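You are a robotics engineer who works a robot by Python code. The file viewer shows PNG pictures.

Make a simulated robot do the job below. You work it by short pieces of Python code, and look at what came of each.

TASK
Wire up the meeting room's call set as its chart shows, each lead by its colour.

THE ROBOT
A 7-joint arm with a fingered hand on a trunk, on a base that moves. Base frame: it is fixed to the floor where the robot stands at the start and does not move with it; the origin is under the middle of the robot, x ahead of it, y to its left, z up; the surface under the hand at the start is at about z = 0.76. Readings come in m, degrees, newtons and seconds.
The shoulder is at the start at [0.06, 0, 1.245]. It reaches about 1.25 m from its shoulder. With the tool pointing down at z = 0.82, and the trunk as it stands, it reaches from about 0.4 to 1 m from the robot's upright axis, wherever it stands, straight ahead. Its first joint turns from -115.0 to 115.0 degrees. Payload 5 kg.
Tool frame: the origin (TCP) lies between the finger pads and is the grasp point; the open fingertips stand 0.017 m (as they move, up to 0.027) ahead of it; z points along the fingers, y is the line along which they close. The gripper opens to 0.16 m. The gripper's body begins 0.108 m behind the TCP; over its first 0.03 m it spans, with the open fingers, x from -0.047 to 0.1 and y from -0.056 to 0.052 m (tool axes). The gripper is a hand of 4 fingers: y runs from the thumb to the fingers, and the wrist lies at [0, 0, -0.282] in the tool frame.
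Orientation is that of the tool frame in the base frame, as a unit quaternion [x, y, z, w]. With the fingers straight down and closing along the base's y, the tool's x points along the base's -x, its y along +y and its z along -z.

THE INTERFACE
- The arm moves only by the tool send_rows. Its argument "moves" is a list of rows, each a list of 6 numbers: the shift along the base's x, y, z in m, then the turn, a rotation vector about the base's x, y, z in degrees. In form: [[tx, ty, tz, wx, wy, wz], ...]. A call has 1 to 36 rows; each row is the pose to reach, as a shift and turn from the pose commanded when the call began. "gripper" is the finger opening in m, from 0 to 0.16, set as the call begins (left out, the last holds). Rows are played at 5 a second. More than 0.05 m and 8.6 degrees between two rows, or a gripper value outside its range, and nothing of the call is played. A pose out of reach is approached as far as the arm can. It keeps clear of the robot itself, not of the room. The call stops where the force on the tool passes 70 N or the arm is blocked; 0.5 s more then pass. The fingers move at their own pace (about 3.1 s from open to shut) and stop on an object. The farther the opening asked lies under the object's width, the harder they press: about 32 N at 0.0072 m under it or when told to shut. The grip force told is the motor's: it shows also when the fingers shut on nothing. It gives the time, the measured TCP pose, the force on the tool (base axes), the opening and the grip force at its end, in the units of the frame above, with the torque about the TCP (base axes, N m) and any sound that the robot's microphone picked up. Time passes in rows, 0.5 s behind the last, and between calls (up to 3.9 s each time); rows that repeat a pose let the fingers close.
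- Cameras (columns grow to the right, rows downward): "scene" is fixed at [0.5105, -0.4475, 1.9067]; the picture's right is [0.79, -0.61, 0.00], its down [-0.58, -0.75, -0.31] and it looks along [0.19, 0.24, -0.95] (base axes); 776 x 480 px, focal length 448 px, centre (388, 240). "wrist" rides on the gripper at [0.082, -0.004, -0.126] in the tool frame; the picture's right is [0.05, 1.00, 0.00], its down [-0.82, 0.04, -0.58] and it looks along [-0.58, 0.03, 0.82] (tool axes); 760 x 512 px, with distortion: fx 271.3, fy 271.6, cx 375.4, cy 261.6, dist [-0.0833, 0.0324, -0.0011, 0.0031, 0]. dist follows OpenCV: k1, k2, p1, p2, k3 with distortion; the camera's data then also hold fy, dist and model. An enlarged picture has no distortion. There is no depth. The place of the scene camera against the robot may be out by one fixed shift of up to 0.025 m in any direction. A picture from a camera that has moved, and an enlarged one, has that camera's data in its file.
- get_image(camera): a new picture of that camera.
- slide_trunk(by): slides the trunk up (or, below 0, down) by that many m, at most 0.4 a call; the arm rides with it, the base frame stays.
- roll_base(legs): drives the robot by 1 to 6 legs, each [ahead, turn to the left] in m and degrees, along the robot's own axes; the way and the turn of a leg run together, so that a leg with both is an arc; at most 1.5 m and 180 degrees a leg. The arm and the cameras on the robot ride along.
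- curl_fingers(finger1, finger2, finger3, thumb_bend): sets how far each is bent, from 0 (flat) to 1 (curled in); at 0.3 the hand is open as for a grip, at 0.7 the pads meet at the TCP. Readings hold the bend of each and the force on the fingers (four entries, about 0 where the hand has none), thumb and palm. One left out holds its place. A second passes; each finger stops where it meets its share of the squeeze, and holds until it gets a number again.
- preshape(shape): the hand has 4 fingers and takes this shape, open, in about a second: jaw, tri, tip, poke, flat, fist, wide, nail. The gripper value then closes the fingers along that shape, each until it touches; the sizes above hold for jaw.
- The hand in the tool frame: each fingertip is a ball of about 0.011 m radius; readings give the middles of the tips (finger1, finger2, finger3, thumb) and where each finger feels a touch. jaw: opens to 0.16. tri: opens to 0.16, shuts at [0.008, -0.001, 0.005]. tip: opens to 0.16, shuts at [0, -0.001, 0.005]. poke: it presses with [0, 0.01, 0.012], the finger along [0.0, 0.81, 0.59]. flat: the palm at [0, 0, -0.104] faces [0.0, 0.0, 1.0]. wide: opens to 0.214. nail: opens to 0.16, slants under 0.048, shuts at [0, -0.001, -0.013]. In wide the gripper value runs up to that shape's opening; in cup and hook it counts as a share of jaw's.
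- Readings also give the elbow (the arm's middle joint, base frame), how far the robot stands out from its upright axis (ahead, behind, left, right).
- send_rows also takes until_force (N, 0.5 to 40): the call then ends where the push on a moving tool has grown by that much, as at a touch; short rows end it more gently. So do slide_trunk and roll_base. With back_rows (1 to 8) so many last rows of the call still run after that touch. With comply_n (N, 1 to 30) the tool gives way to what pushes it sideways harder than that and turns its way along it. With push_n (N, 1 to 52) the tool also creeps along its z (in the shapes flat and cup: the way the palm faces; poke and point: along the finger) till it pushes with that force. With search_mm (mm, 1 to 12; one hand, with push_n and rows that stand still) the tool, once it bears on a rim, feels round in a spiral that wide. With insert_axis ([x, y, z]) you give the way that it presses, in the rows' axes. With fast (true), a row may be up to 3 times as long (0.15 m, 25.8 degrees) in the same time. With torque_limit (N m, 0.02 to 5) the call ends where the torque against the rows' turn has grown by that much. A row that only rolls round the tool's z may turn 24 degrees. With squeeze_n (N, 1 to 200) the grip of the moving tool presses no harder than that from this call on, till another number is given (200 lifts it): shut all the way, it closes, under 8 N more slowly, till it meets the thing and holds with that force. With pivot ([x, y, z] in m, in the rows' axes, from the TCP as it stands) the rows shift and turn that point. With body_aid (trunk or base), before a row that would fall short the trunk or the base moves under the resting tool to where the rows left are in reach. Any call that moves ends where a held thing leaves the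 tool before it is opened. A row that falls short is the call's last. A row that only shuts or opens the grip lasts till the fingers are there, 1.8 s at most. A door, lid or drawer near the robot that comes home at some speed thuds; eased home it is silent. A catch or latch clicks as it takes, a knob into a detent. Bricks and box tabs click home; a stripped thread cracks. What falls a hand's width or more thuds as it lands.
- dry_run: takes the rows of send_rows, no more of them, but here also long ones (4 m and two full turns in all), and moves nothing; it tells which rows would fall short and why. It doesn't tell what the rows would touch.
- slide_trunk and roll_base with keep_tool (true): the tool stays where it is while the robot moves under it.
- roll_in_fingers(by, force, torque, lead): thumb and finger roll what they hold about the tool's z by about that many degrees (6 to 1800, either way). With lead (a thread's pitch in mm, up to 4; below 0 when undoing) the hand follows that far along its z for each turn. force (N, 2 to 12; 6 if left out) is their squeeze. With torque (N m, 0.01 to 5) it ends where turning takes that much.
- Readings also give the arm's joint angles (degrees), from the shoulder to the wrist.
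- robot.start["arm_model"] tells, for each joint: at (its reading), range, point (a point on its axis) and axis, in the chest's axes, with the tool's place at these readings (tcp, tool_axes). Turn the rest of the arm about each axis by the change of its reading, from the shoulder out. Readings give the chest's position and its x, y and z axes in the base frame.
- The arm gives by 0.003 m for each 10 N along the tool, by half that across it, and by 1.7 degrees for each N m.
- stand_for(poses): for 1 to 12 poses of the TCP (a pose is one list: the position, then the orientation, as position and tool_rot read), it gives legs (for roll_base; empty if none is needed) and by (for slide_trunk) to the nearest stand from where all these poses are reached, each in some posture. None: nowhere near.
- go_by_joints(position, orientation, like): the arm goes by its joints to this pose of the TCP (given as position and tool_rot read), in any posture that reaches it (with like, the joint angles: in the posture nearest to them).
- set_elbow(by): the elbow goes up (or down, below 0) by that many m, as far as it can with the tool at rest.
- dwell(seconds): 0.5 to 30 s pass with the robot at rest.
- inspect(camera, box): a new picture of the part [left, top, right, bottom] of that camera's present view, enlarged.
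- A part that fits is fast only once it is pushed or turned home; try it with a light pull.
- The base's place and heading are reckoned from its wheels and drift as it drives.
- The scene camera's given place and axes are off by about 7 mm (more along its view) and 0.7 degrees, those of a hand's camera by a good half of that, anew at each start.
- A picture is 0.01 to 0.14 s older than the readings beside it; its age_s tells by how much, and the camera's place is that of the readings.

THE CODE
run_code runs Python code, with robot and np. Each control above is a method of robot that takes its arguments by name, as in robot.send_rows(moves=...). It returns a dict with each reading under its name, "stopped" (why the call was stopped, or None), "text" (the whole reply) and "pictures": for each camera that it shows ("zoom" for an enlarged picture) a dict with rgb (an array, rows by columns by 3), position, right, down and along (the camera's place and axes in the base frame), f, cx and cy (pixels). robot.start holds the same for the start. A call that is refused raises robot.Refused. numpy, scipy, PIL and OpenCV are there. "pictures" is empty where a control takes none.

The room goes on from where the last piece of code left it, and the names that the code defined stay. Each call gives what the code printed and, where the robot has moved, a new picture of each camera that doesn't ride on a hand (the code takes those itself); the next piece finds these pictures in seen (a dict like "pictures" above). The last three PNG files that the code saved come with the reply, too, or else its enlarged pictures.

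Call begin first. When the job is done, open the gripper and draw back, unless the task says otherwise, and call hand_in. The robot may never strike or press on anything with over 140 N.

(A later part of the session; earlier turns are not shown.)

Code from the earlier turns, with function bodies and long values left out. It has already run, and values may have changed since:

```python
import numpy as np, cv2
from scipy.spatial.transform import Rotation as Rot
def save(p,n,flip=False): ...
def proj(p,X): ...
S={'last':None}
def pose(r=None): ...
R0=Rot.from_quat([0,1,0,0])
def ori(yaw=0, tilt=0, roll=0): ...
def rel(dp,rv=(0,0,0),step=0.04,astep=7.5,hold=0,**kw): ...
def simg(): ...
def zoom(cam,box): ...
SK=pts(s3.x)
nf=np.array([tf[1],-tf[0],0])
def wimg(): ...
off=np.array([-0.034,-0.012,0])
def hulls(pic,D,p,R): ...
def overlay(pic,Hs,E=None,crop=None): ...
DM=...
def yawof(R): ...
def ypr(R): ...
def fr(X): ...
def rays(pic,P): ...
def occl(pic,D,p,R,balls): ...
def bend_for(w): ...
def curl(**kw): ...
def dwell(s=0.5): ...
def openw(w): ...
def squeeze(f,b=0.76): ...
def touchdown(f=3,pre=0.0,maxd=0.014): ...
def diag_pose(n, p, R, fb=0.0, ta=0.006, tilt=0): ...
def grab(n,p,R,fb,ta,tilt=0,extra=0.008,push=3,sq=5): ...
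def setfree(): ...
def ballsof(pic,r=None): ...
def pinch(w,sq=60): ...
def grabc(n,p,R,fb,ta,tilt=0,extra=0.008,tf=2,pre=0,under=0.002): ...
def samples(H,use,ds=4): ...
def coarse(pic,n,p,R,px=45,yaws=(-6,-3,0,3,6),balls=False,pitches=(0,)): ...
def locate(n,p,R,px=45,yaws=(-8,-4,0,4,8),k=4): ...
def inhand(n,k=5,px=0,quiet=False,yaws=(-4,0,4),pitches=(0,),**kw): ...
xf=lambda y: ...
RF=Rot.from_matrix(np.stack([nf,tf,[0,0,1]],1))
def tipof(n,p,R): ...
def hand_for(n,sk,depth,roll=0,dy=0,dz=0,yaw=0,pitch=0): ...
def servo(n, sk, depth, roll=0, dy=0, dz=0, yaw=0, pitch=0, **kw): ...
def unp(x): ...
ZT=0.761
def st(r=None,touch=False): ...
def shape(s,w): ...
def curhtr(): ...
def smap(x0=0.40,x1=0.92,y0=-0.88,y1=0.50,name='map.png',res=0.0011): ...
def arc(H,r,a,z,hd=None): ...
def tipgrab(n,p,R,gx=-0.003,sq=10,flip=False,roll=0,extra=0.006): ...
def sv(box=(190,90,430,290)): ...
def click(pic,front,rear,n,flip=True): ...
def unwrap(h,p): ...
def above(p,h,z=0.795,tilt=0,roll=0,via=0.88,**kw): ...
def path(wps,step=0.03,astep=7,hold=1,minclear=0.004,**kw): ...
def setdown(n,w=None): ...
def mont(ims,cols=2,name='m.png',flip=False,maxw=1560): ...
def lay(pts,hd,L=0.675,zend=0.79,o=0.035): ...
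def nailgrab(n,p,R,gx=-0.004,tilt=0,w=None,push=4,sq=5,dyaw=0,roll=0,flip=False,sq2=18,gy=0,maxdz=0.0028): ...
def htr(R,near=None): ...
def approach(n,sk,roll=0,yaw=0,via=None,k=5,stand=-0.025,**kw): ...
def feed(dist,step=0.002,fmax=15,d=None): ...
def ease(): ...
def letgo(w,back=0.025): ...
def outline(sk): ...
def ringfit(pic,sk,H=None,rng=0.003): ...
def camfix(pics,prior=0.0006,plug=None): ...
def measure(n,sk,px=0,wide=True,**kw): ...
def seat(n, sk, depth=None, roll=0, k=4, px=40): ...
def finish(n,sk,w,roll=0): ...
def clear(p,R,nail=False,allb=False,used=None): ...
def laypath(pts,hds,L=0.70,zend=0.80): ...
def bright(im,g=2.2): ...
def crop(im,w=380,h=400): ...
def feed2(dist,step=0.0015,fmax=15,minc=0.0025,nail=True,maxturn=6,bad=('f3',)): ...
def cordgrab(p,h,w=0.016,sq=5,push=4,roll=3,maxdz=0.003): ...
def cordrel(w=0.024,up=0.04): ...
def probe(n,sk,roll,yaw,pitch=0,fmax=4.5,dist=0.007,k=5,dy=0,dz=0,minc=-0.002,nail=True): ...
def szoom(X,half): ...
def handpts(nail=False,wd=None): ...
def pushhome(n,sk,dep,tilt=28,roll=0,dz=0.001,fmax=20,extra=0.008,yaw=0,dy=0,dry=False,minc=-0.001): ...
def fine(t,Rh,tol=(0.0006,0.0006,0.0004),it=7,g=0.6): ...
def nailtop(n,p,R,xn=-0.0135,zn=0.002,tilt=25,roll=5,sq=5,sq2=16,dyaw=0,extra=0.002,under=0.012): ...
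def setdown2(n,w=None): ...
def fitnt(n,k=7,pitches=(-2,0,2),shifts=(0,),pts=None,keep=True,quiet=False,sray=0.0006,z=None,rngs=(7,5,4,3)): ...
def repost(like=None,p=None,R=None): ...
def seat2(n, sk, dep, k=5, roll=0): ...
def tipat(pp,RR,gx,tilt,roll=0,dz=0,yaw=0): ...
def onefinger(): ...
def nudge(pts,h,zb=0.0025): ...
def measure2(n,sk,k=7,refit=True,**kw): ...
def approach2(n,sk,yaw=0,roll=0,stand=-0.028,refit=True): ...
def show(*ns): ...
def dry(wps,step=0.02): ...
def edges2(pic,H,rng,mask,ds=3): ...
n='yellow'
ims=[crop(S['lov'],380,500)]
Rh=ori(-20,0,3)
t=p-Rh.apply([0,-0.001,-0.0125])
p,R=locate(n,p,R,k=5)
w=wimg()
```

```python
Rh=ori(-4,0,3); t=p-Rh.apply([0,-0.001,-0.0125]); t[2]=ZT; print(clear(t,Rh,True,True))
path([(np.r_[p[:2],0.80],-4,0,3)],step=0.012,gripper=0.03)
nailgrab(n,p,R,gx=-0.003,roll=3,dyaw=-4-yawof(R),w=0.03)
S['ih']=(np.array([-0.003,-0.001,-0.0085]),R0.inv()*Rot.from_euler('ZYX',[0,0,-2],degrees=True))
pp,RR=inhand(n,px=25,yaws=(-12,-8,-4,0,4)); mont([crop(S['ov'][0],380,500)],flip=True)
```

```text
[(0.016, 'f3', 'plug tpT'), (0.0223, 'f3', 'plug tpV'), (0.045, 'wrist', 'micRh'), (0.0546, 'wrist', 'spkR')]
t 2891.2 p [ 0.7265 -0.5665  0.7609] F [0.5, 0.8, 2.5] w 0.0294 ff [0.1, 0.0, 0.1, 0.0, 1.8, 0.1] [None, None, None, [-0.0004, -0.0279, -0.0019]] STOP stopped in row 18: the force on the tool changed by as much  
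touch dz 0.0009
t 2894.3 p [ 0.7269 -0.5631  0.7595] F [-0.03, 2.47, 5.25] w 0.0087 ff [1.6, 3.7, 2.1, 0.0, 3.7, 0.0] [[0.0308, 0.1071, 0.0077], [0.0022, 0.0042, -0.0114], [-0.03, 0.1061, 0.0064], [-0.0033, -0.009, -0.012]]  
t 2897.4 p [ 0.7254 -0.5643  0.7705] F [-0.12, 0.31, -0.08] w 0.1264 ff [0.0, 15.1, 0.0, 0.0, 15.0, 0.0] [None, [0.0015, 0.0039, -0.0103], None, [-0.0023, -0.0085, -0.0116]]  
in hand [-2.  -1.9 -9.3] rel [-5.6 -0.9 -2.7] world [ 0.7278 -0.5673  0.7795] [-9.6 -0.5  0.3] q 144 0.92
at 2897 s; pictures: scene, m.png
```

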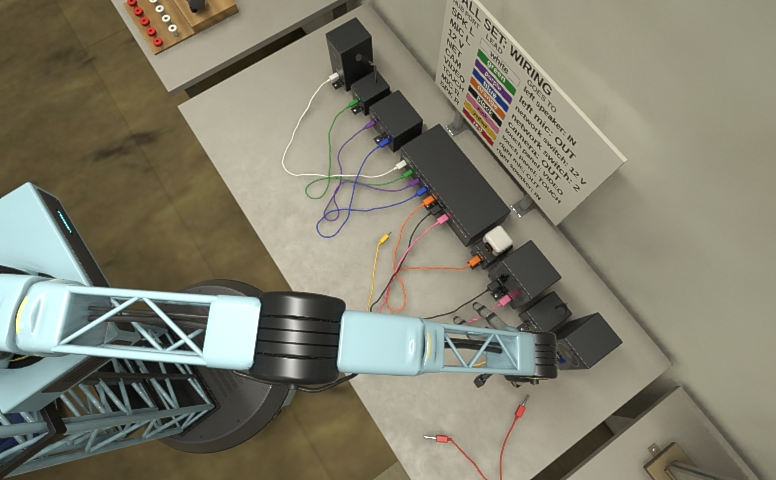

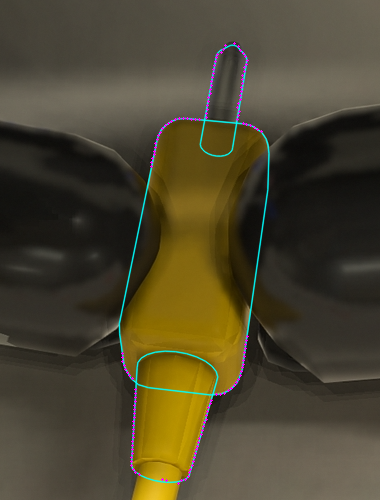

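```python
path([([0.70,-0.575,0.85],-4,0,3),([0.63,-0.585,0.86],-4,0,3),([0.70,-0.585,0.785],-4,0,3)],step=0.012)
p,R=setdown(n); w=wimg(); mont([crop(S['lov'],380,500),w['rgb']],flip=True)
Rh=ori(yawof(R),35,6.5); t=p+R.apply([-0.015,0,0.001])-Rh.apply([0,-0.001,-0.0025]); print(clear(t,Rh,True,True))
```

```text
t 2906.1 p [ 0.6996 -0.5864  0.7583] F [0.0, 0.4, 1.0] w 0.1287 ff [0.0, 15.6, 0.0, 0.1, 15.9, 0.1]  STOP stopped in row 8: the force on the tool changed by as much a 
located [ 0.7023 -0.59    0.7669] -28.4
[(0.0195, 'f3', 'plug tpT'), (0.0484, 'f3', 'plug tpV'), (0.0646, 'f3', 'tp'), (0.0731, 'f3', 'micR')]
at 2909 s; pictures: scene, m.png
```

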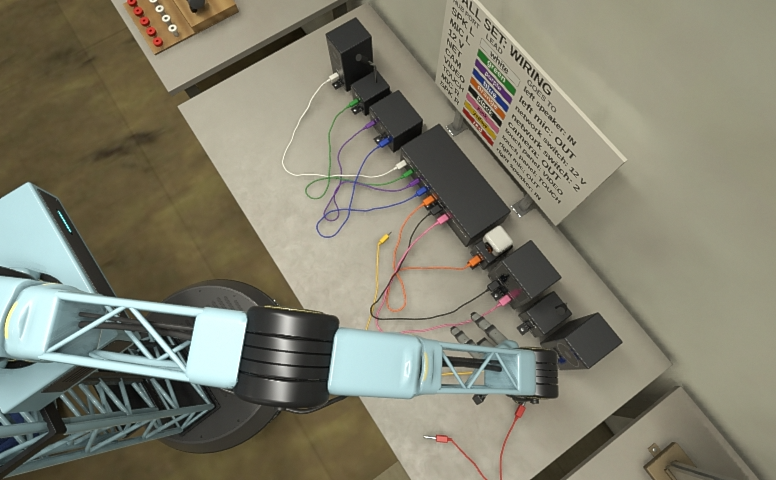

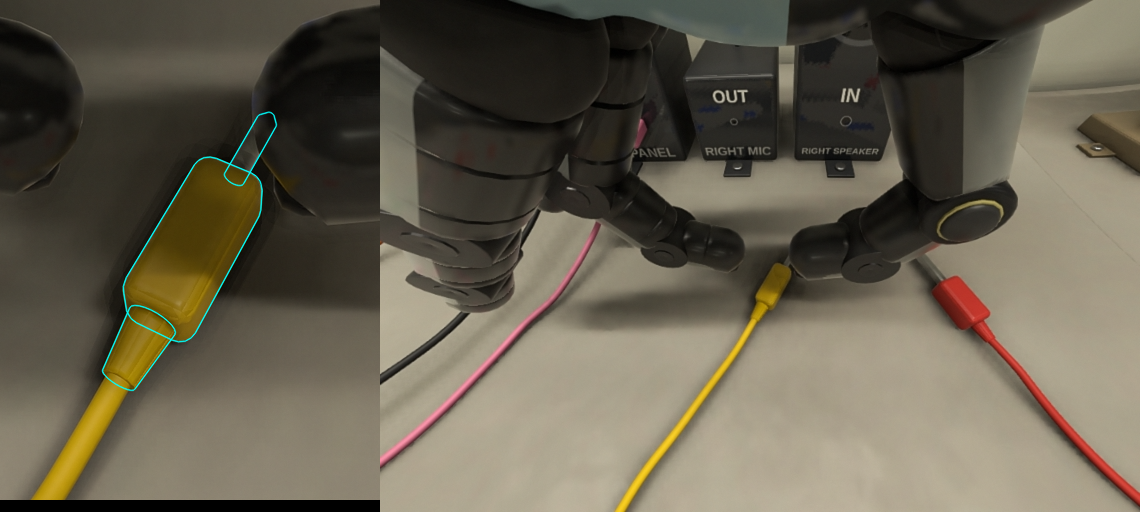

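```python
pu=p.copy()
path([(np.r_[p[:2]-[0.005,-0.003],0.805],yawof(R),35,6.5)],step=0.012); dwell(); print(S['last']['joint angles'])
p,R=locate(n,p,R,k=4); mont([bright(crop(S['lov'],380,500),1.1)],flip=True); print(pu)
```

```text
[65.6, 69.7, 25.8, 87.5, 6.2, -2.9, -127.8]
located [ 0.7017 -0.5895  0.7669] -28.5
[ 0.7023 -0.59    0.7669]
at 2911 s; pictures: scene, m.png
```

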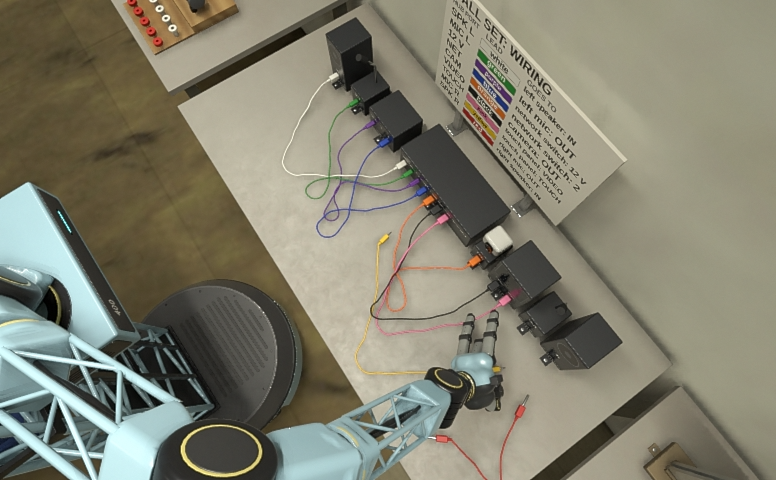

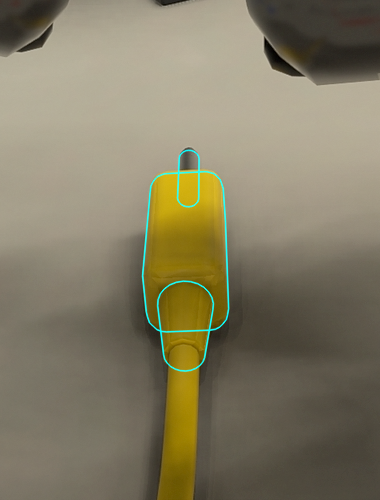

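```python
nailtop(n,p,R,xn=-0.0142,zn=0.001,tilt=35,roll=6.5)
rel([0,0,0.012],step=0.005,hold=2)
S['ih']=(S['ih'][0]+[0,0,0.0006],S['ih'][1]); S['qray']=S['ih'][0].copy(); S['thr']=3; pp,RR=fitnt(n,pitches=(-3,0,3),shifts=(-0.0007,0,0.0007),rngs=(12,7,5,4,3)); print(pp,ypr(RR))
mont([bright(crop(S['ov'][0],420,500),1.2),bright(crop(S['z']['rgb'],420,500),1.2)],flip=True)
for dep in (-0.028,-0.004,DM[n]['ml']):
    t,Rh=hand_for(n,'micR',dep); print(dep,np.round(htr(Rh),1),clear(t,Rh,True,True))
```

```text
t 2923.5 p [ 0.6913 -0.5836  0.7666] F [0.0, 0.43, 0.51] w 0.0137 ff [0.0, 0.0, 0.1, 0.0, 0.1, 0.0] None  
err [ 0.2 -1.3  0.6]
planned [-9.9 -0.1  6.6] [-0.1 35.3 -6.7]
t 2925.7 p [ 0.6905 -0.5823  0.7671] F [0.38, 1.1, 2.84] w 0.0029 ff [0.0, 5.6, 0.0, 0.0, 5.1, 0.0] [None, [-0.0042, 0.0063, -0.0022], None, [-0.0035, -0.0064, -0.002]]  
t 2929.2 p [ 0.6924 -0.5831  0.7804] F [0.49, 0.15, 0.26] w 0.1235 ff [0.0, 14.8, 0.0, 0.0, 14.2, 0.1] [None, [-0.005, 0.0055, -0.0017], None, [-0.0039, -0.0071, -0.002]]  
[[0.0001, 0.0112, -0.0108], [-0.0004, -0.015, -0.0127]]
nt [-10.5  -1.3   6.9] rel [-3.6 35.1 -6.2] n {'rel': 19, 'body': 54, 'metal': 0} q 0.95 pri [ 0.  -2.3 -0. ]
[ 0.7021 -0.5907  0.793 ] [-31.4   0.1   2.5]
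-0.028 [-0.4 35.4  4.1] [(0.0255, 'f3', 'plug tpV'), (0.0425, 'f3', 'plug tpT'), (0.0474, 'f3', 'tp'), (0.063, 'thn', 'micR')]
-0.004 [-0.4 35.4  4.1] [(0.0209, 'f3', 'plug tpV'), (0.0234, 'f3', 'tp'), (0.0342, 'f3', 'plug tpT'), (0.039, 'thn', 'micR')]
0.01414 [-0.4 35.4  4.1] [(0.0052, 'f3', 'tp'), (0.0071, 'f1', 'plug tpV'), (0.0208, 'thn', 'micR'), (0.0241, 'th', 'spkR')]
at 2930 s; pictures: scene, m.png
```

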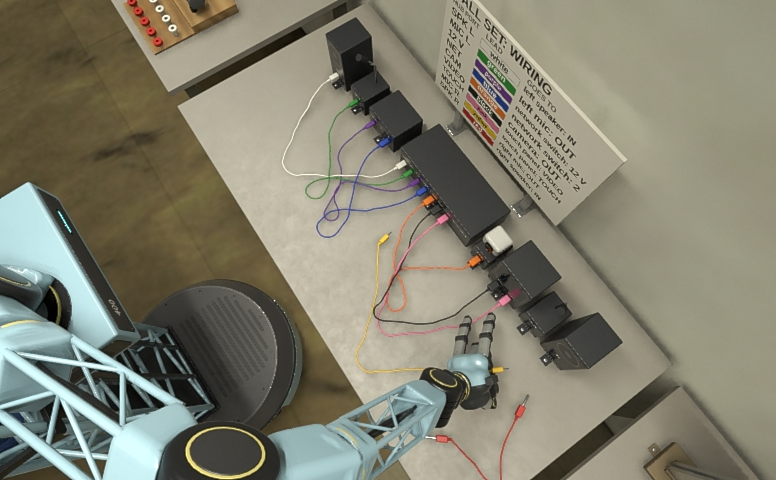

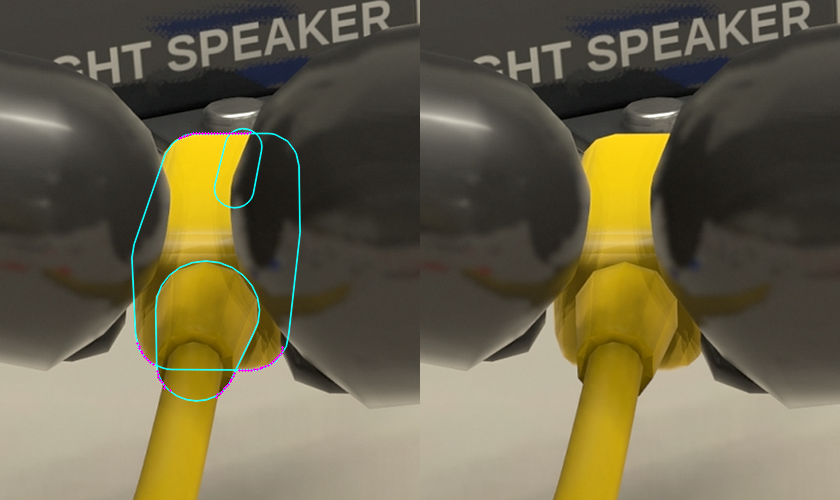

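```python
S['qray']=S['ih'][0].copy()
t,Rh=hand_for(n,'micR',-0.028); h,ti,ro=htr(Rh)
path([([0.71,-0.57,0.81],h,ti,ro)],step=0.015,astep=4); print(S['last']['joint angles'])
ims=approach2(n,'micR',refit=True); mont(ims,cols=3,flip=True); print(S['last']['joint angles'],clear(*pose(),True,True))
```

```text
[72.7, 75.6, 36.7, 79.4, -8.6, 15.5, -146.4]
t 2934.9 p [ 0.7672 -0.5542  0.8   ] F [-0.43, 0.04, -0.06] w 0.1263 ff [0.0, 14.8, 0.0, 0.0, 14.3, 0.0]   
tip [-26.8   3.   -0.1] ypr [ 0.8 -0.4  1. ] ih [-10.4  -1.1   6.9] [-2.8 35.1 -4.8] cam [0. 0. 0.] [] q 70 0.91
tip [-14.1  -1.5   0.6] ypr [0.2 0.6 0.2] ih [-10.4  -1.1   6.9] [-2.5 35.4 -4.2] cam [0.  0.1 0.1] ['micR'] q 73 0.81
tip [-4.8 -0.4  1. ] ypr [ 0.  -0.3  0.1] ih [-10.5  -1.1   6.9] [-2.4 35.4 -4.1] cam [-0.  -0.2 -0.1] ['micR'] q 70 0.89
t 2937.8 p [ 0.7893 -0.5587  0.801 ] F [0.22, 0.0, -0.21] w 0.1263 ff [0.0, 14.7, 0.1, 0.1, 14.2, 0.0]   
[64.5, 78.4, 35.0, 70.9, -8.6, 15.8, -141.7] [(0.0184, 'f3', 'plug tpV'), (0.0223, 'f3', 'tp'), (0.0323, 'f3', 'plug tpT'), (0.0398, 'thn', 'micR')]
at 2938 s; pictures: scene, m.png
```

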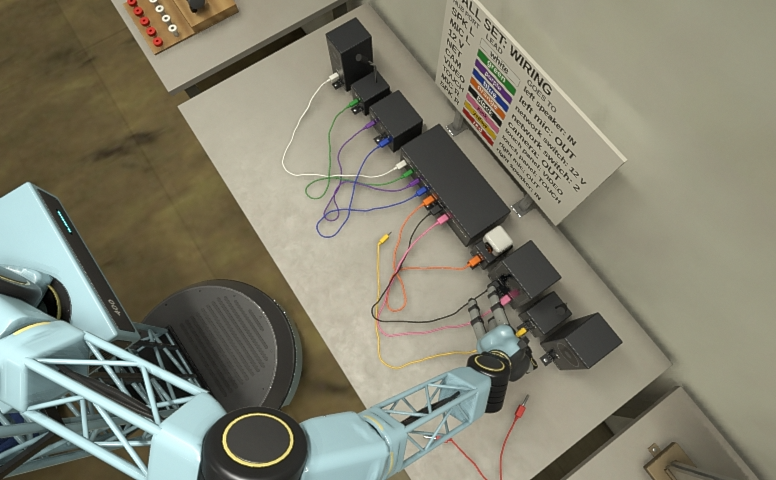

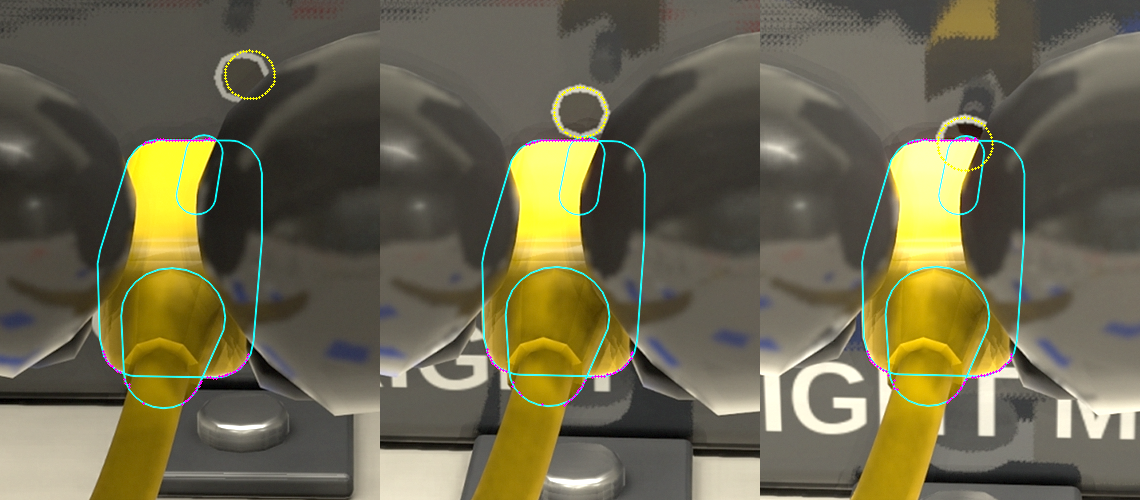

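```python
rel(RF.apply([0.002,0.0003,-0.0008]),hold=3)
e,pp,RR=measure2(n,'micR',pitches=(0,))
s=simg(); s['position']=s['position']+off; u=proj(s,SK['micR']-nf*0.01)
z=zoom('scene',[int(u[0]-32),int(u[1]-20),int(u[0]+32),int(u[1]+20)]); z['position']=z['position']+off
ov=overlay(z,[hulls(z,DM[n],pp,RR)])
for q in proj(z,outline('micR')): cv2.circle(ov,(int(round(q[0])),int(round(q[1]))),1,(255,255,0),-1)
mont([bright(z['rgb'],1.5),bright(ov,1.5),bright(crop(S['z']['rgb'],500,480),1.5)[::-1,::-1]],cols=2)
```

```text
tip [-1.8 -0.2  0.2] ypr [-0.5 -0.6 -0.6] ih [-10.4  -1.1   6.9] [-3.  35.  -5.2] cam [ 0.  -0.2  0.1] ['micR'] q 77 0.92
at 2939 s; pictures: scene, m.png
```

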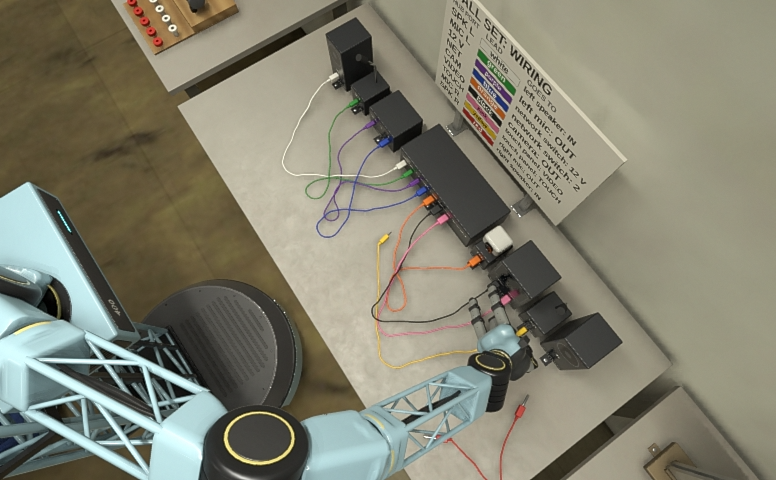

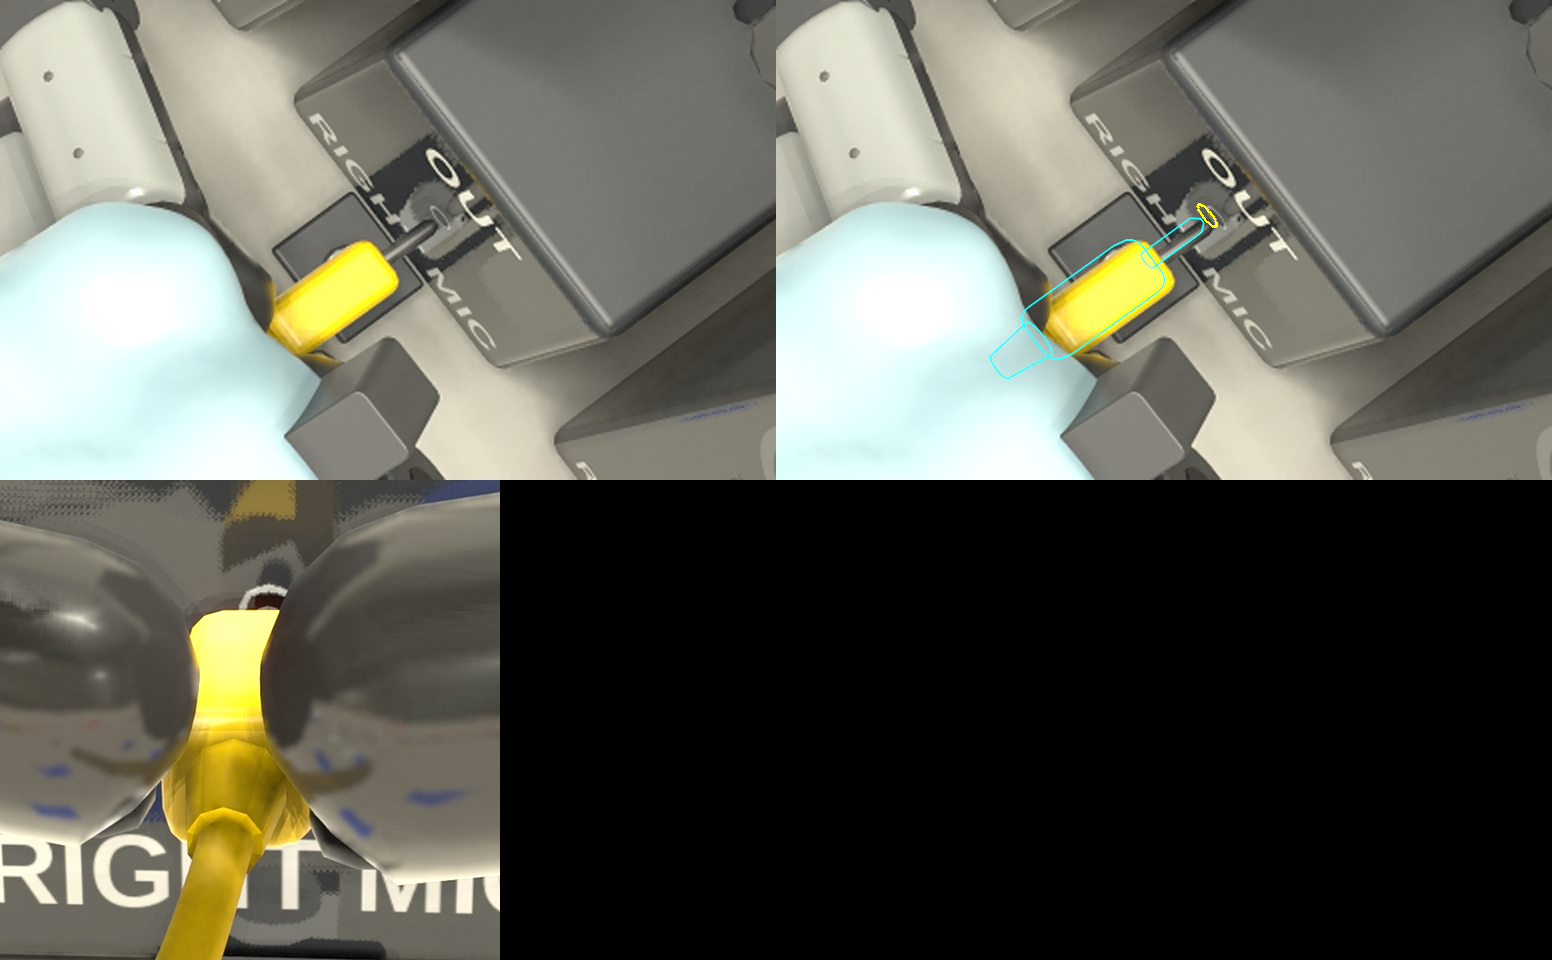

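```python
r=feed(0.012,step=0.0015,fmax=8)
```

```text
1.5:-0.1(-0.1,-0.1) | 3.0:-0.0(0.2,-0.3) | 4.5:0.6(-0.9,0.7) | 6.0:2.5(-0.2,0.2) | 7.5:3.3(-0.3,0.4) | 9.0:3.0(0.6,-0.3) | 10.5:3.9(0.8,0.2) | 12.0:6.5(0.4,0.5)
t 2947.5 p [ 0.8015 -0.558   0.7999] F [-6.46, 0.77, 0.51] w 0.1264 ff [0.0, 16.5, 0.0, 0.1, 15.6, 0.0]
at 2948 s; pictures: scene
```

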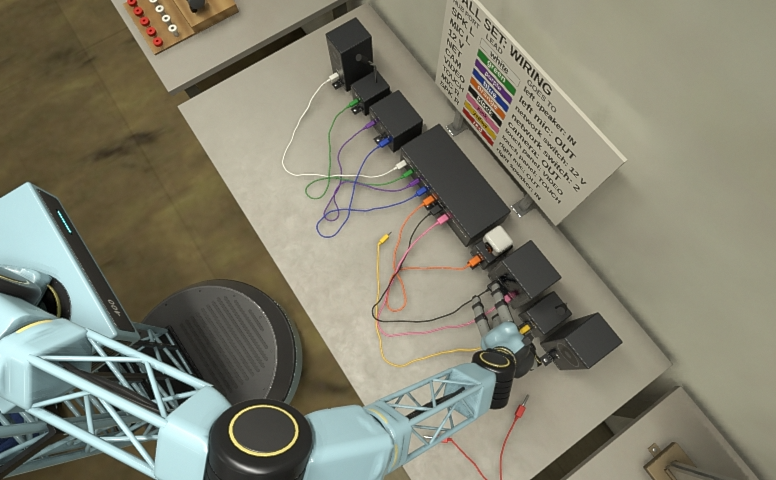

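```python
r=feed(0.011,step=0.001,fmax=16); print(clear(*pose(),True,True))
if r:
    finish(n,'micR',0.010); d,_=seat2(n,'micR',DM[n]['ml']); mont([S['ov'][0]],cols=1,flip=True)
```

```text
1.0:7.2(0.1,0.7) | 2.0:9.1(0.2,0.4) | 3.0:9.9(0.4,1.2) | 4.0:10.8(0.4,1.1) | 5.0:12.1(0.0,1.0) | 6.0:9.2(-0.8,0.7) snap
t 2952.9 p [ 0.8065 -0.5581  0.8002] F [-9.23, -0.23, 0.71] w 0.1264 ff [0.0, 18.6, 0.1, 0.0, 18.7, 0.1]   snap
[(0.0051, 'f3', 'tp'), (0.0065, 'f1', 'plug tpV'), (0.0227, 'thn', 'micR'), (0.0267, 'th', 'spkR')]
1.5:9.6(0.1,1.4) | 3.0:13.9(1.5,0.5)
t 2955.1 p [ 0.8076 -0.5603  0.8017] F [-13.77, 2.33, 0.54] w 0.1262 ff [0.1, 20.3, 0.0, 0.0, 17.8, 0.1]   
t 2958.1 p [ 0.8076 -0.5587  0.8006] F [1.68, -1.51, 1.47] w 0.1262 ff [0.0, 14.2, 0.0, 0.0, 15.9, 0.0]   
t 2959.5 p [ 0.8066 -0.5596  0.7991] F [0.69, -0.47, 0.26] w 0.0104 ff [0.1, 0.0, 0.1, 0.0, 0.0, 0.1]   
micR depth 13.8 of 14.1 ypr [-0.5 -1.1 -1.9] off [-0.3  0.1] q 100
at 2962 s; pictures: scene, m.png
```

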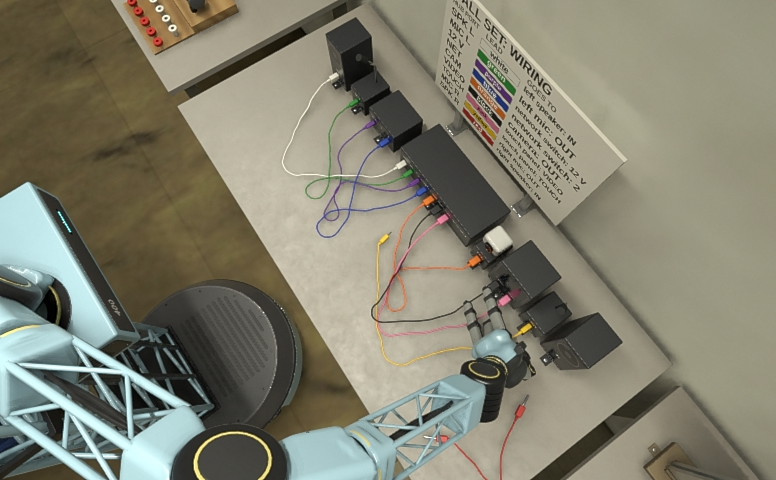

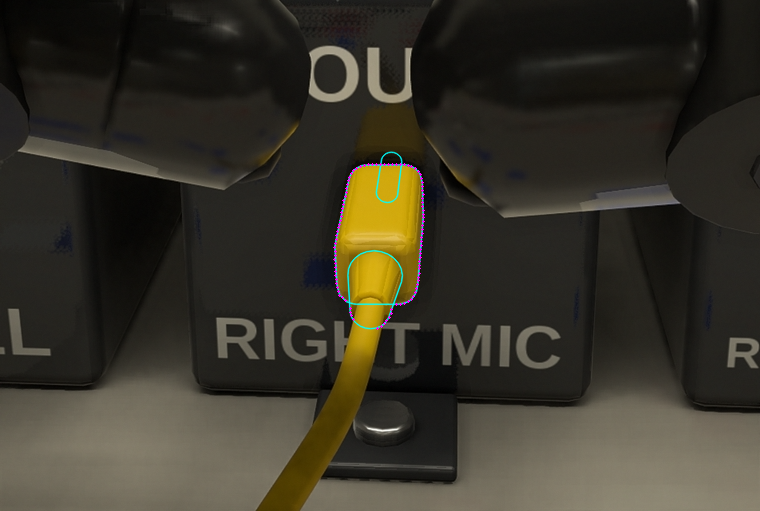

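```python
z=zoom('scene',[350,215,420,265]); z['position']=z['position']+off; save(z['rgb'],'z.png')
c,h,t,ro=curhtr()
path([(c+[-0.05,0,0.07],h,28,0),([0.66,-0.25,0.90],0,15,0)],gripper=0.024); print(S['last']['joint angles'])
```

```text
[33.7, 44.9, 10.4, 115.0, -4.2, 7.2, -113.0]
at 2965 s; pictures: scene, z.png
```

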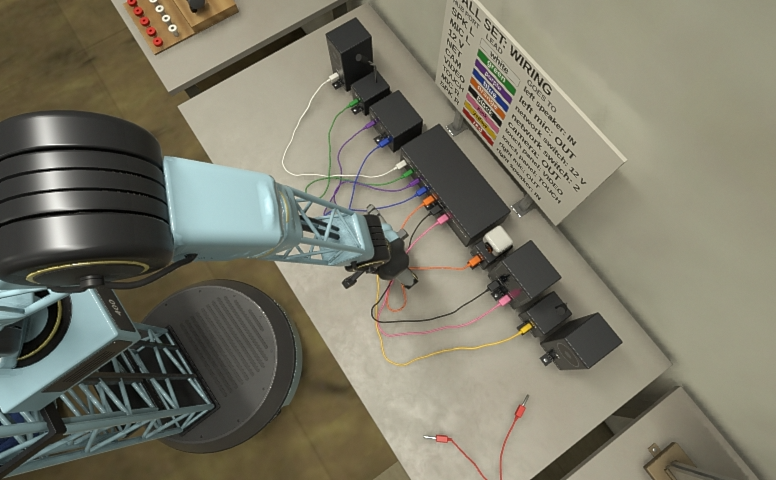

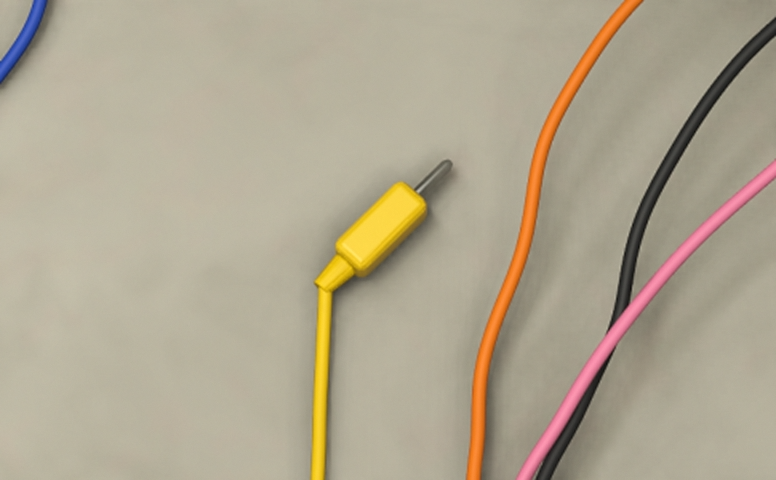

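```python
p,R=click(z,(415,193),(347,263),n,flip=False); print(p,yawof(R))
above(p,yawof(R),z=0.80,gripper=0.024)
p,R=locate(n,p,R,px=70); ims=[crop(S['lov'],380,500)]
path([(np.r_[p[:2],0.805],yawof(R),35,6.5)],step=0.01); dwell(); print(S['last']['joint angles'])
p,R=locate(n,p,R); ims.append(crop(S['lov'],380,500)); mont(ims,flip=True)
```

```text
[ 0.6939 -0.161   0.7669] 9.753425101431414
located [ 0.6935 -0.1582  0.7669] 8.1
[49.1, 63.6, 28.6, 118.1, -12.3, -19.2, -123.7]
located [ 0.6918 -0.1591  0.7669] 8.2
at 2970 s; pictures: scene, m.png
```

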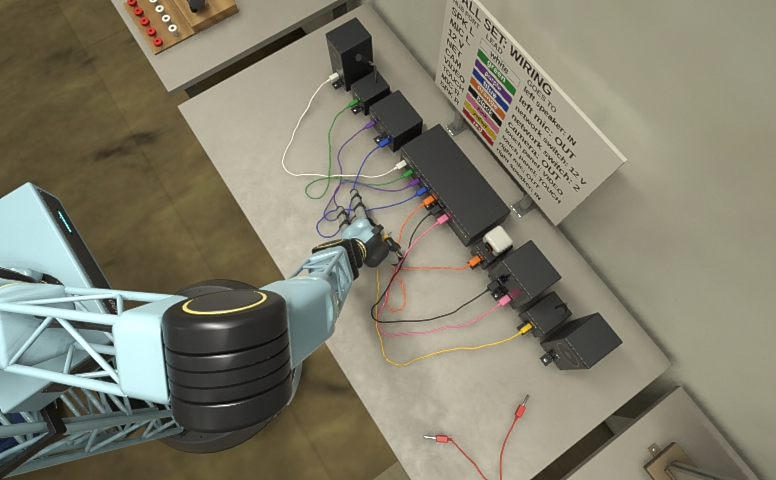

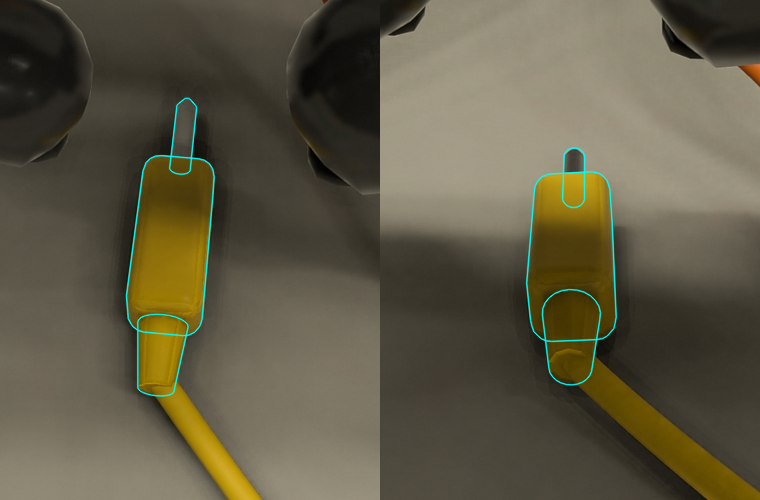

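```python
nailtop(n,p,R,xn=-0.0138,zn=0.001,tilt=35,roll=6.5)
rel([0,0,0.012],step=0.005,hold=2)
S['ih']=(S['ih'][0]+[0,0,0.0006],S['ih'][1]); S['qray']=S['ih'][0].copy(); pp,RR=fitnt(n,pitches=(-3,0,3),shifts=(-0.0007,0,0.0007),rngs=(12,7,5,4,3)); print(pp,ypr(RR))
mont([bright(crop(S['ov'][0],420,500),1.2),bright(crop(S['z']['rgb'],420,500),1.2)],flip=True)
for ro in (0,6):
  for dep in (-0.028,-0.004,DM[n]['ml']):
    t,Rh=hand_for(n,'h8',dep,ro); print(dep,np.round(htr(Rh),1),clear(t,Rh,True,True))
```

```text
t 2979.5 p [ 0.6792 -0.1593  0.7652] F [0.1, -0.39, 0.37] w 0.0137 ff [0.0, 0.1, 0.0, 0.0, 0.0, 0.0] None  
err [-0.2  0.4 -0.8]
planned [-11.3  -1.5   5.6] [-0.4 35.  -6.9]
t 2981.5 p [ 0.6792 -0.1597  0.7673] F [-0.59, 0.74, 1.7] w 0.0045 ff [3.5, 4.1, 0.0, 0.0, 4.1, 0.0] [[0.0352, 0.1134, 0.0012], [-0.0047, 0.0047, -0.0026], None, [-0.0043, -0.0062, -0.0018]]  
t 2984.8 p [ 0.6792 -0.1605  0.7798] F [-0.1, 0.18, 0.26] w 0.1122 ff [0.1, 14.0, 0.0, 0.0, 14.1, 0.0] [None, [-0.0037, 0.0051, -0.0018], None, [-0.0041, -0.0074, -0.0005]]  
[[-0.0001, 0.0114, -0.0107], [-0.0006, -0.0151, -0.0127]]
nt [-10.9  -0.8   6.6] rel [-1.4 35.9 -2.5] n {'rel': 21, 'body': 48, 'metal': 0} q 0.97 pri [ 0.  -2.   0.1]
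[ 0.6925 -0.1589  0.7931] [6.9 0.9 4.6]
-0.028 [-2.1 35.9  1.6] [(0.0187, 'f3', 'plug h4'), (0.0239, 'f2', 'plug h7'), (0.0294, 'f3', 'plug h5'), (0.0335, 'f3', 'plug h3')]
-0.004 [-2.1 35.9  1.6] [(0.0044, 'f2', 'plug h7'), (0.0139, 'f3', 'plug h4'), (0.0194, 'f2', 'plug h6'), (0.0199, 'f3', 'hub')]
0.01414 [-2.1 35.9  1.6] [(-0.0001, 'f2', 'plug h7'), (0.0018, 'f3', 'hub'), (0.0036, 'f1', 'plug h4'), (0.0117, 'f2', 'plug h6')]
-0.028 [-2.1 36.1  7.6] [(0.025, 'f2', 'plug h7'), (0.0314, 'f3', 'plug h4'), (0.0371, 'f2', 'plug h6'), (0.0373, 'f3', 'plug h5')]
-0.004 [-2.1 36.1  7.6] [(0.0069, 'f2', 'plug h7'), (0.0199, 'f3', 'hub'), (0.0224, 'f1', 'plug h4'), (0.023, 'f2', 'plug h6')]
0.01414 [-2.1 36.1  7.6] [(0.0016, 'f2', 'plug h7'), (0.0018, 'f3', 'hub'), (0.0055, 'f1', 'plug h4'), (0.0152, 'f2', 'plug h6')]
at 2986 s; pictures: scene, m.png
```

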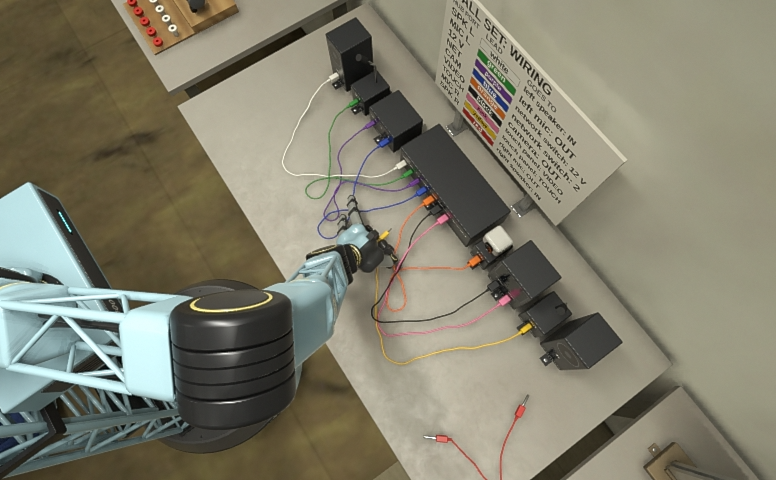

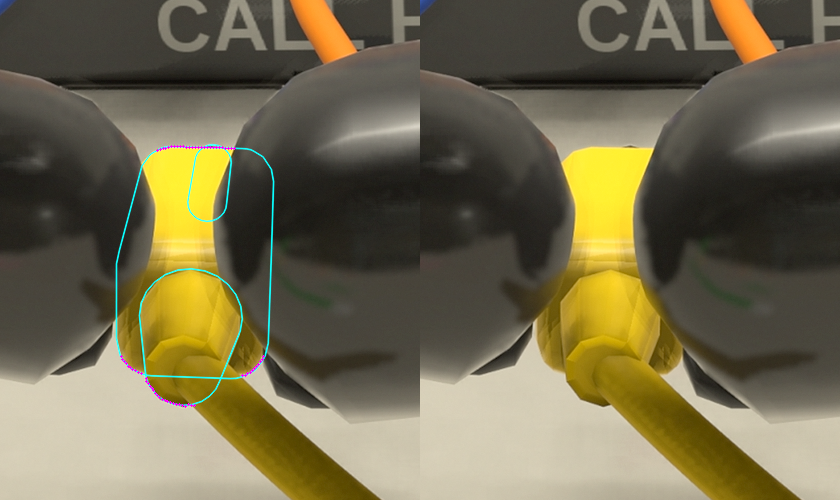

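```python
curl(finger1=0,finger3=0); st(); S['qray']=S['ih'][0].copy()
for ro,ya in ((8,1.5),(12,1.5)):
    t,Rh=hand_for(n,'h8',DM[n]['ml'],ro,yaw=ya); print(ro,np.round(htr(Rh),1),clear(t,Rh,True,True))
t,Rh=hand_for(n,'h8',-0.028,10,yaw=1.5); h,ti,ro=htr(Rh)
path([([0.69,-0.19,0.815],h,ti,ro),([0.725,-0.245,0.825],h,ti,ro)],step=0.015)
ims=approach2(n,'h8',yaw=1.5,roll=10,refit=True); mont(ims,cols=3,flip=True); print(S['last']['joint angles'],clear(*pose(),True,True))
```

```text
t 2986.8 p [ 0.6798 -0.1596  0.7922] F [-0.13, -0.08, -0.28] w 0.1274 ff [0.0, 14.0, 0.1, 0.0, 14.0, 0.0]   
8 [-0.6 36.1  9.6] [(0.003, 'f2', 'plug h7'), (0.0055, 'f3', 'hub'), (0.0108, 'f1', 'plug h4'), (0.0178, 'f2', 'plug h6')]
12 [-0.6 36.2 13.6] [(0.0044, 'f2', 'plug h7'), (0.0092, 'f3', 'hub'), (0.0165, 'f1', 'plug h4'), (0.0203, 'f2', 'plug h6')]
t 2991.1 p [ 0.7837 -0.25    0.7985] F [0.28, -0.14, -0.25] w 0.129 ff [0.0, 14.1, 0.0, 0.0, 14.0, 0.0]   
tip [-28.3  -0.8  -0.3] ypr [ 1.9 -0.1 10.1] ih [-10.8  -0.8   6.6] [-1.3 36.1 -2.1] cam [0.1 0.4 0.3] ['h8'] q 74 0.96
tip [-13.3   0.7   1.1] ypr [ 1.3  0.  10. ] ih [-10.8  -0.8   6.6] [-1.3 36.2 -2.2] cam [0. 0. 0.] [] q 72 0.96
tip [-5.4 -0.9 -0.8] ypr [ 1.7 -0.2 10.4] ih [-10.8  -0.7   6.6] [-1.  36.  -1.7] cam [-0.1  0.4 -0.2] ['h8'] q 72 0.96
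t 2993.7 p [ 0.8066 -0.2515  0.7997] F [-0.24, -0.16, -0.74] w 0.129 ff [0.1, 14.1, 0.0, 0.1, 14.0, 0.0]   
[51.4, 70.2, 32.1, 98.5, -15.9, -7.2, -114.4] [(0.0103, 'f2', 'plug h7'), (0.0247, 'f3', 'hub'), (0.0279, 'f2', 'plug h6'), (0.0291, 'f1', 'plug h4')]
at 2994 s; pictures: scene, m.png
```

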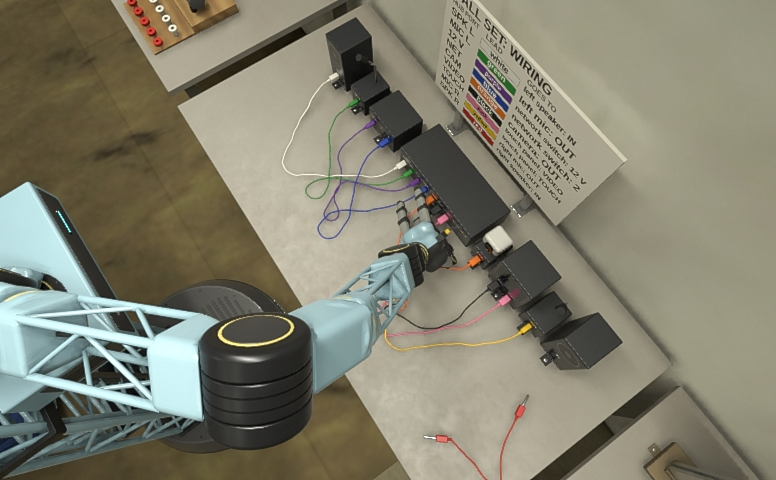

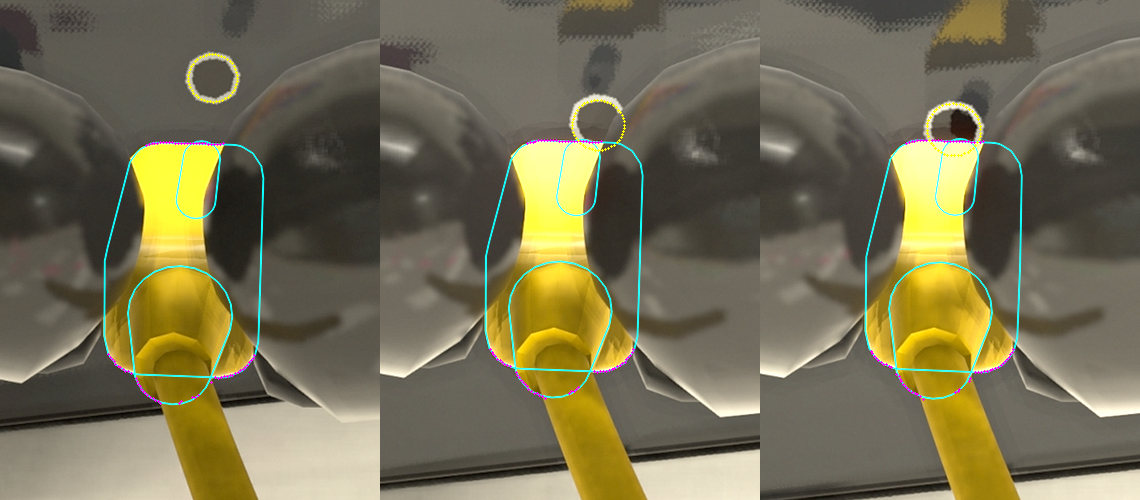

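```python
src='''
def cross(n,sk):
    e,pp,RR=measure2(n,sk,pitches=(0,))
    s=simg(); s['position']=s['position']+off; u=proj(s,SK[sk]-nf*0.012)
    z=zoom('scene',[int(u[0]-32),int(u[1]-20),int(u[0]+32),int(u[1]+20)]); z['position']=z['position']+off
    mont([bright(z['rgb'],1.5),bright(crop(S['ov'][0],500,480),1.4)[::-1,::-1]],cols=2); return e
'''
open('h49.py','w').write(src); exec(src)
rel(RF.apply([0.0025,0.0006,0.0005]),hold=3)
e=cross(n,'h8')
```

```text
tip [-2.1 -0.6 -0.1] ypr [ 1.5 -0.1 10.1] ih [-10.8  -0.8   6.6] [-1.2 36.  -2.1] cam [-0.   0.3 -0. ] ['h8'] q 67 0.99
at 2995 s; pictures: scene, m.png
```

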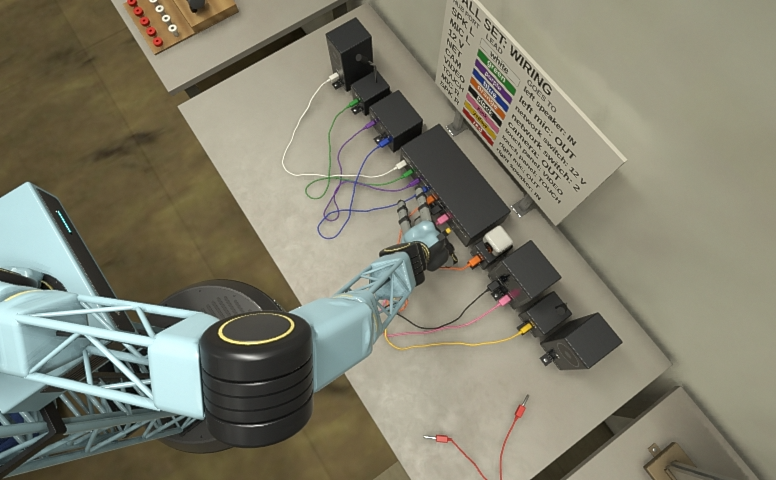

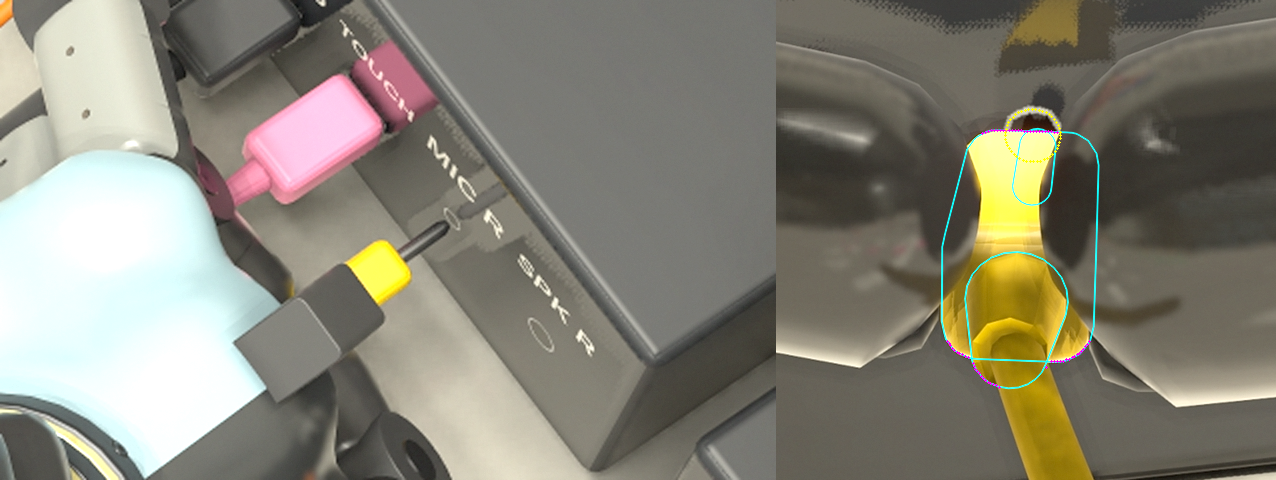

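```python
rel(RF.apply([0.0,0.0005,0.0001]),hold=3)
r=feed(0.012,step=0.0015,fmax=8)
```

```text
1.5:-0.0(-0.1,-0.2) | 3.0:-0.0(-0.3,-0.4) | 4.5:0.9(-0.9,-0.4) | 6.0:2.6(-0.9,0.1) | 7.5:3.8(-0.7,0.3) | 9.0:3.2(-0.8,-0.1) | 10.5:4.9(-1.6,0.1) | 12.0:6.6(-1.5,-0.1)
t 3004.3 p [ 0.8192 -0.2509  0.8008] F [-6.7, -1.08, -0.08] w 0.1289 ff [0.1, 14.5, 0.0, 0.0, 16.5, 0.0]
at 3004 s; pictures: scene
```

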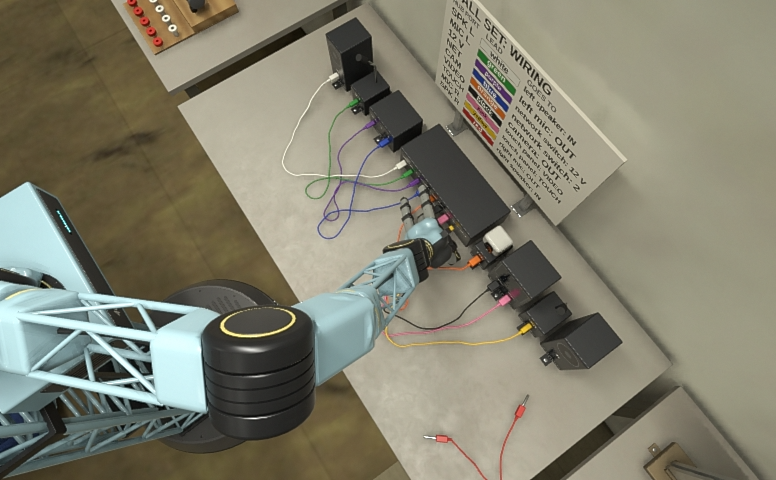

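```python
rel(RF.apply([0.0,-0.0004,0.0]),hold=2)
r=feed(0.011,step=0.001,fmax=16); print(clear(*pose(),True,True))
if r:
    finish(n,'h8',0.010); d,_=seat2(n,'h8',DM[n]['ml'],roll=10); mont([S['ov'][0]],cols=1,flip=True)
```

```text
1.0:6.2(-0.6,0.1) | 2.0:8.3(-0.7,0.5) | 3.0:9.7(-1.0,0.2) | 4.0:10.2(-1.1,1.2) | 5.0:11.7(-0.2,0.7) | 6.0:8.7(-0.8,0.9) | 7.0:9.4(-0.8,0.2) snap
t 3011.3 p [ 0.8271 -0.2505  0.8006] F [-9.48, -0.29, 0.18] w 0.1289 ff [0.0, 16.8, 0.0, 0.0, 17.5, 0.0]   snap
[(0.0025, 'f2', 'plug h7'), (0.0057, 'f3', 'hub'), (0.0121, 'f1', 'plug h4'), (0.0175, 'f2', 'plug h6')]
1.5:12.3(-1.0,0.1) | 3.0:15.9(-0.1,0.3)
t 3013.5 p [ 0.8275 -0.2504  0.8002] F [-15.87, 0.86, 0.27] w 0.1289 ff [0.0, 18.9, 0.0, 0.0, 18.6, 0.0]   
t 3016.6 p [ 0.8271 -0.2508  0.8002] F [-0.22, 1.51, -0.23] w 0.1288 ff [0.0, 16.0, 0.0, 0.1, 13.6, 0.1]   
t 3018.2 p [ 0.8248 -0.2517  0.8011] F [-0.1, 0.4, 0.12] w 0.0109 ff [0.0, 0.1, 0.0, 0.0, 0.1, 0.0]   
h8 depth 14.5 of 14.1 ypr [ 1.  -0.2  8.6] off [-0.1  0.1] q 88
at 3021 s; pictures: scene, m.png
```

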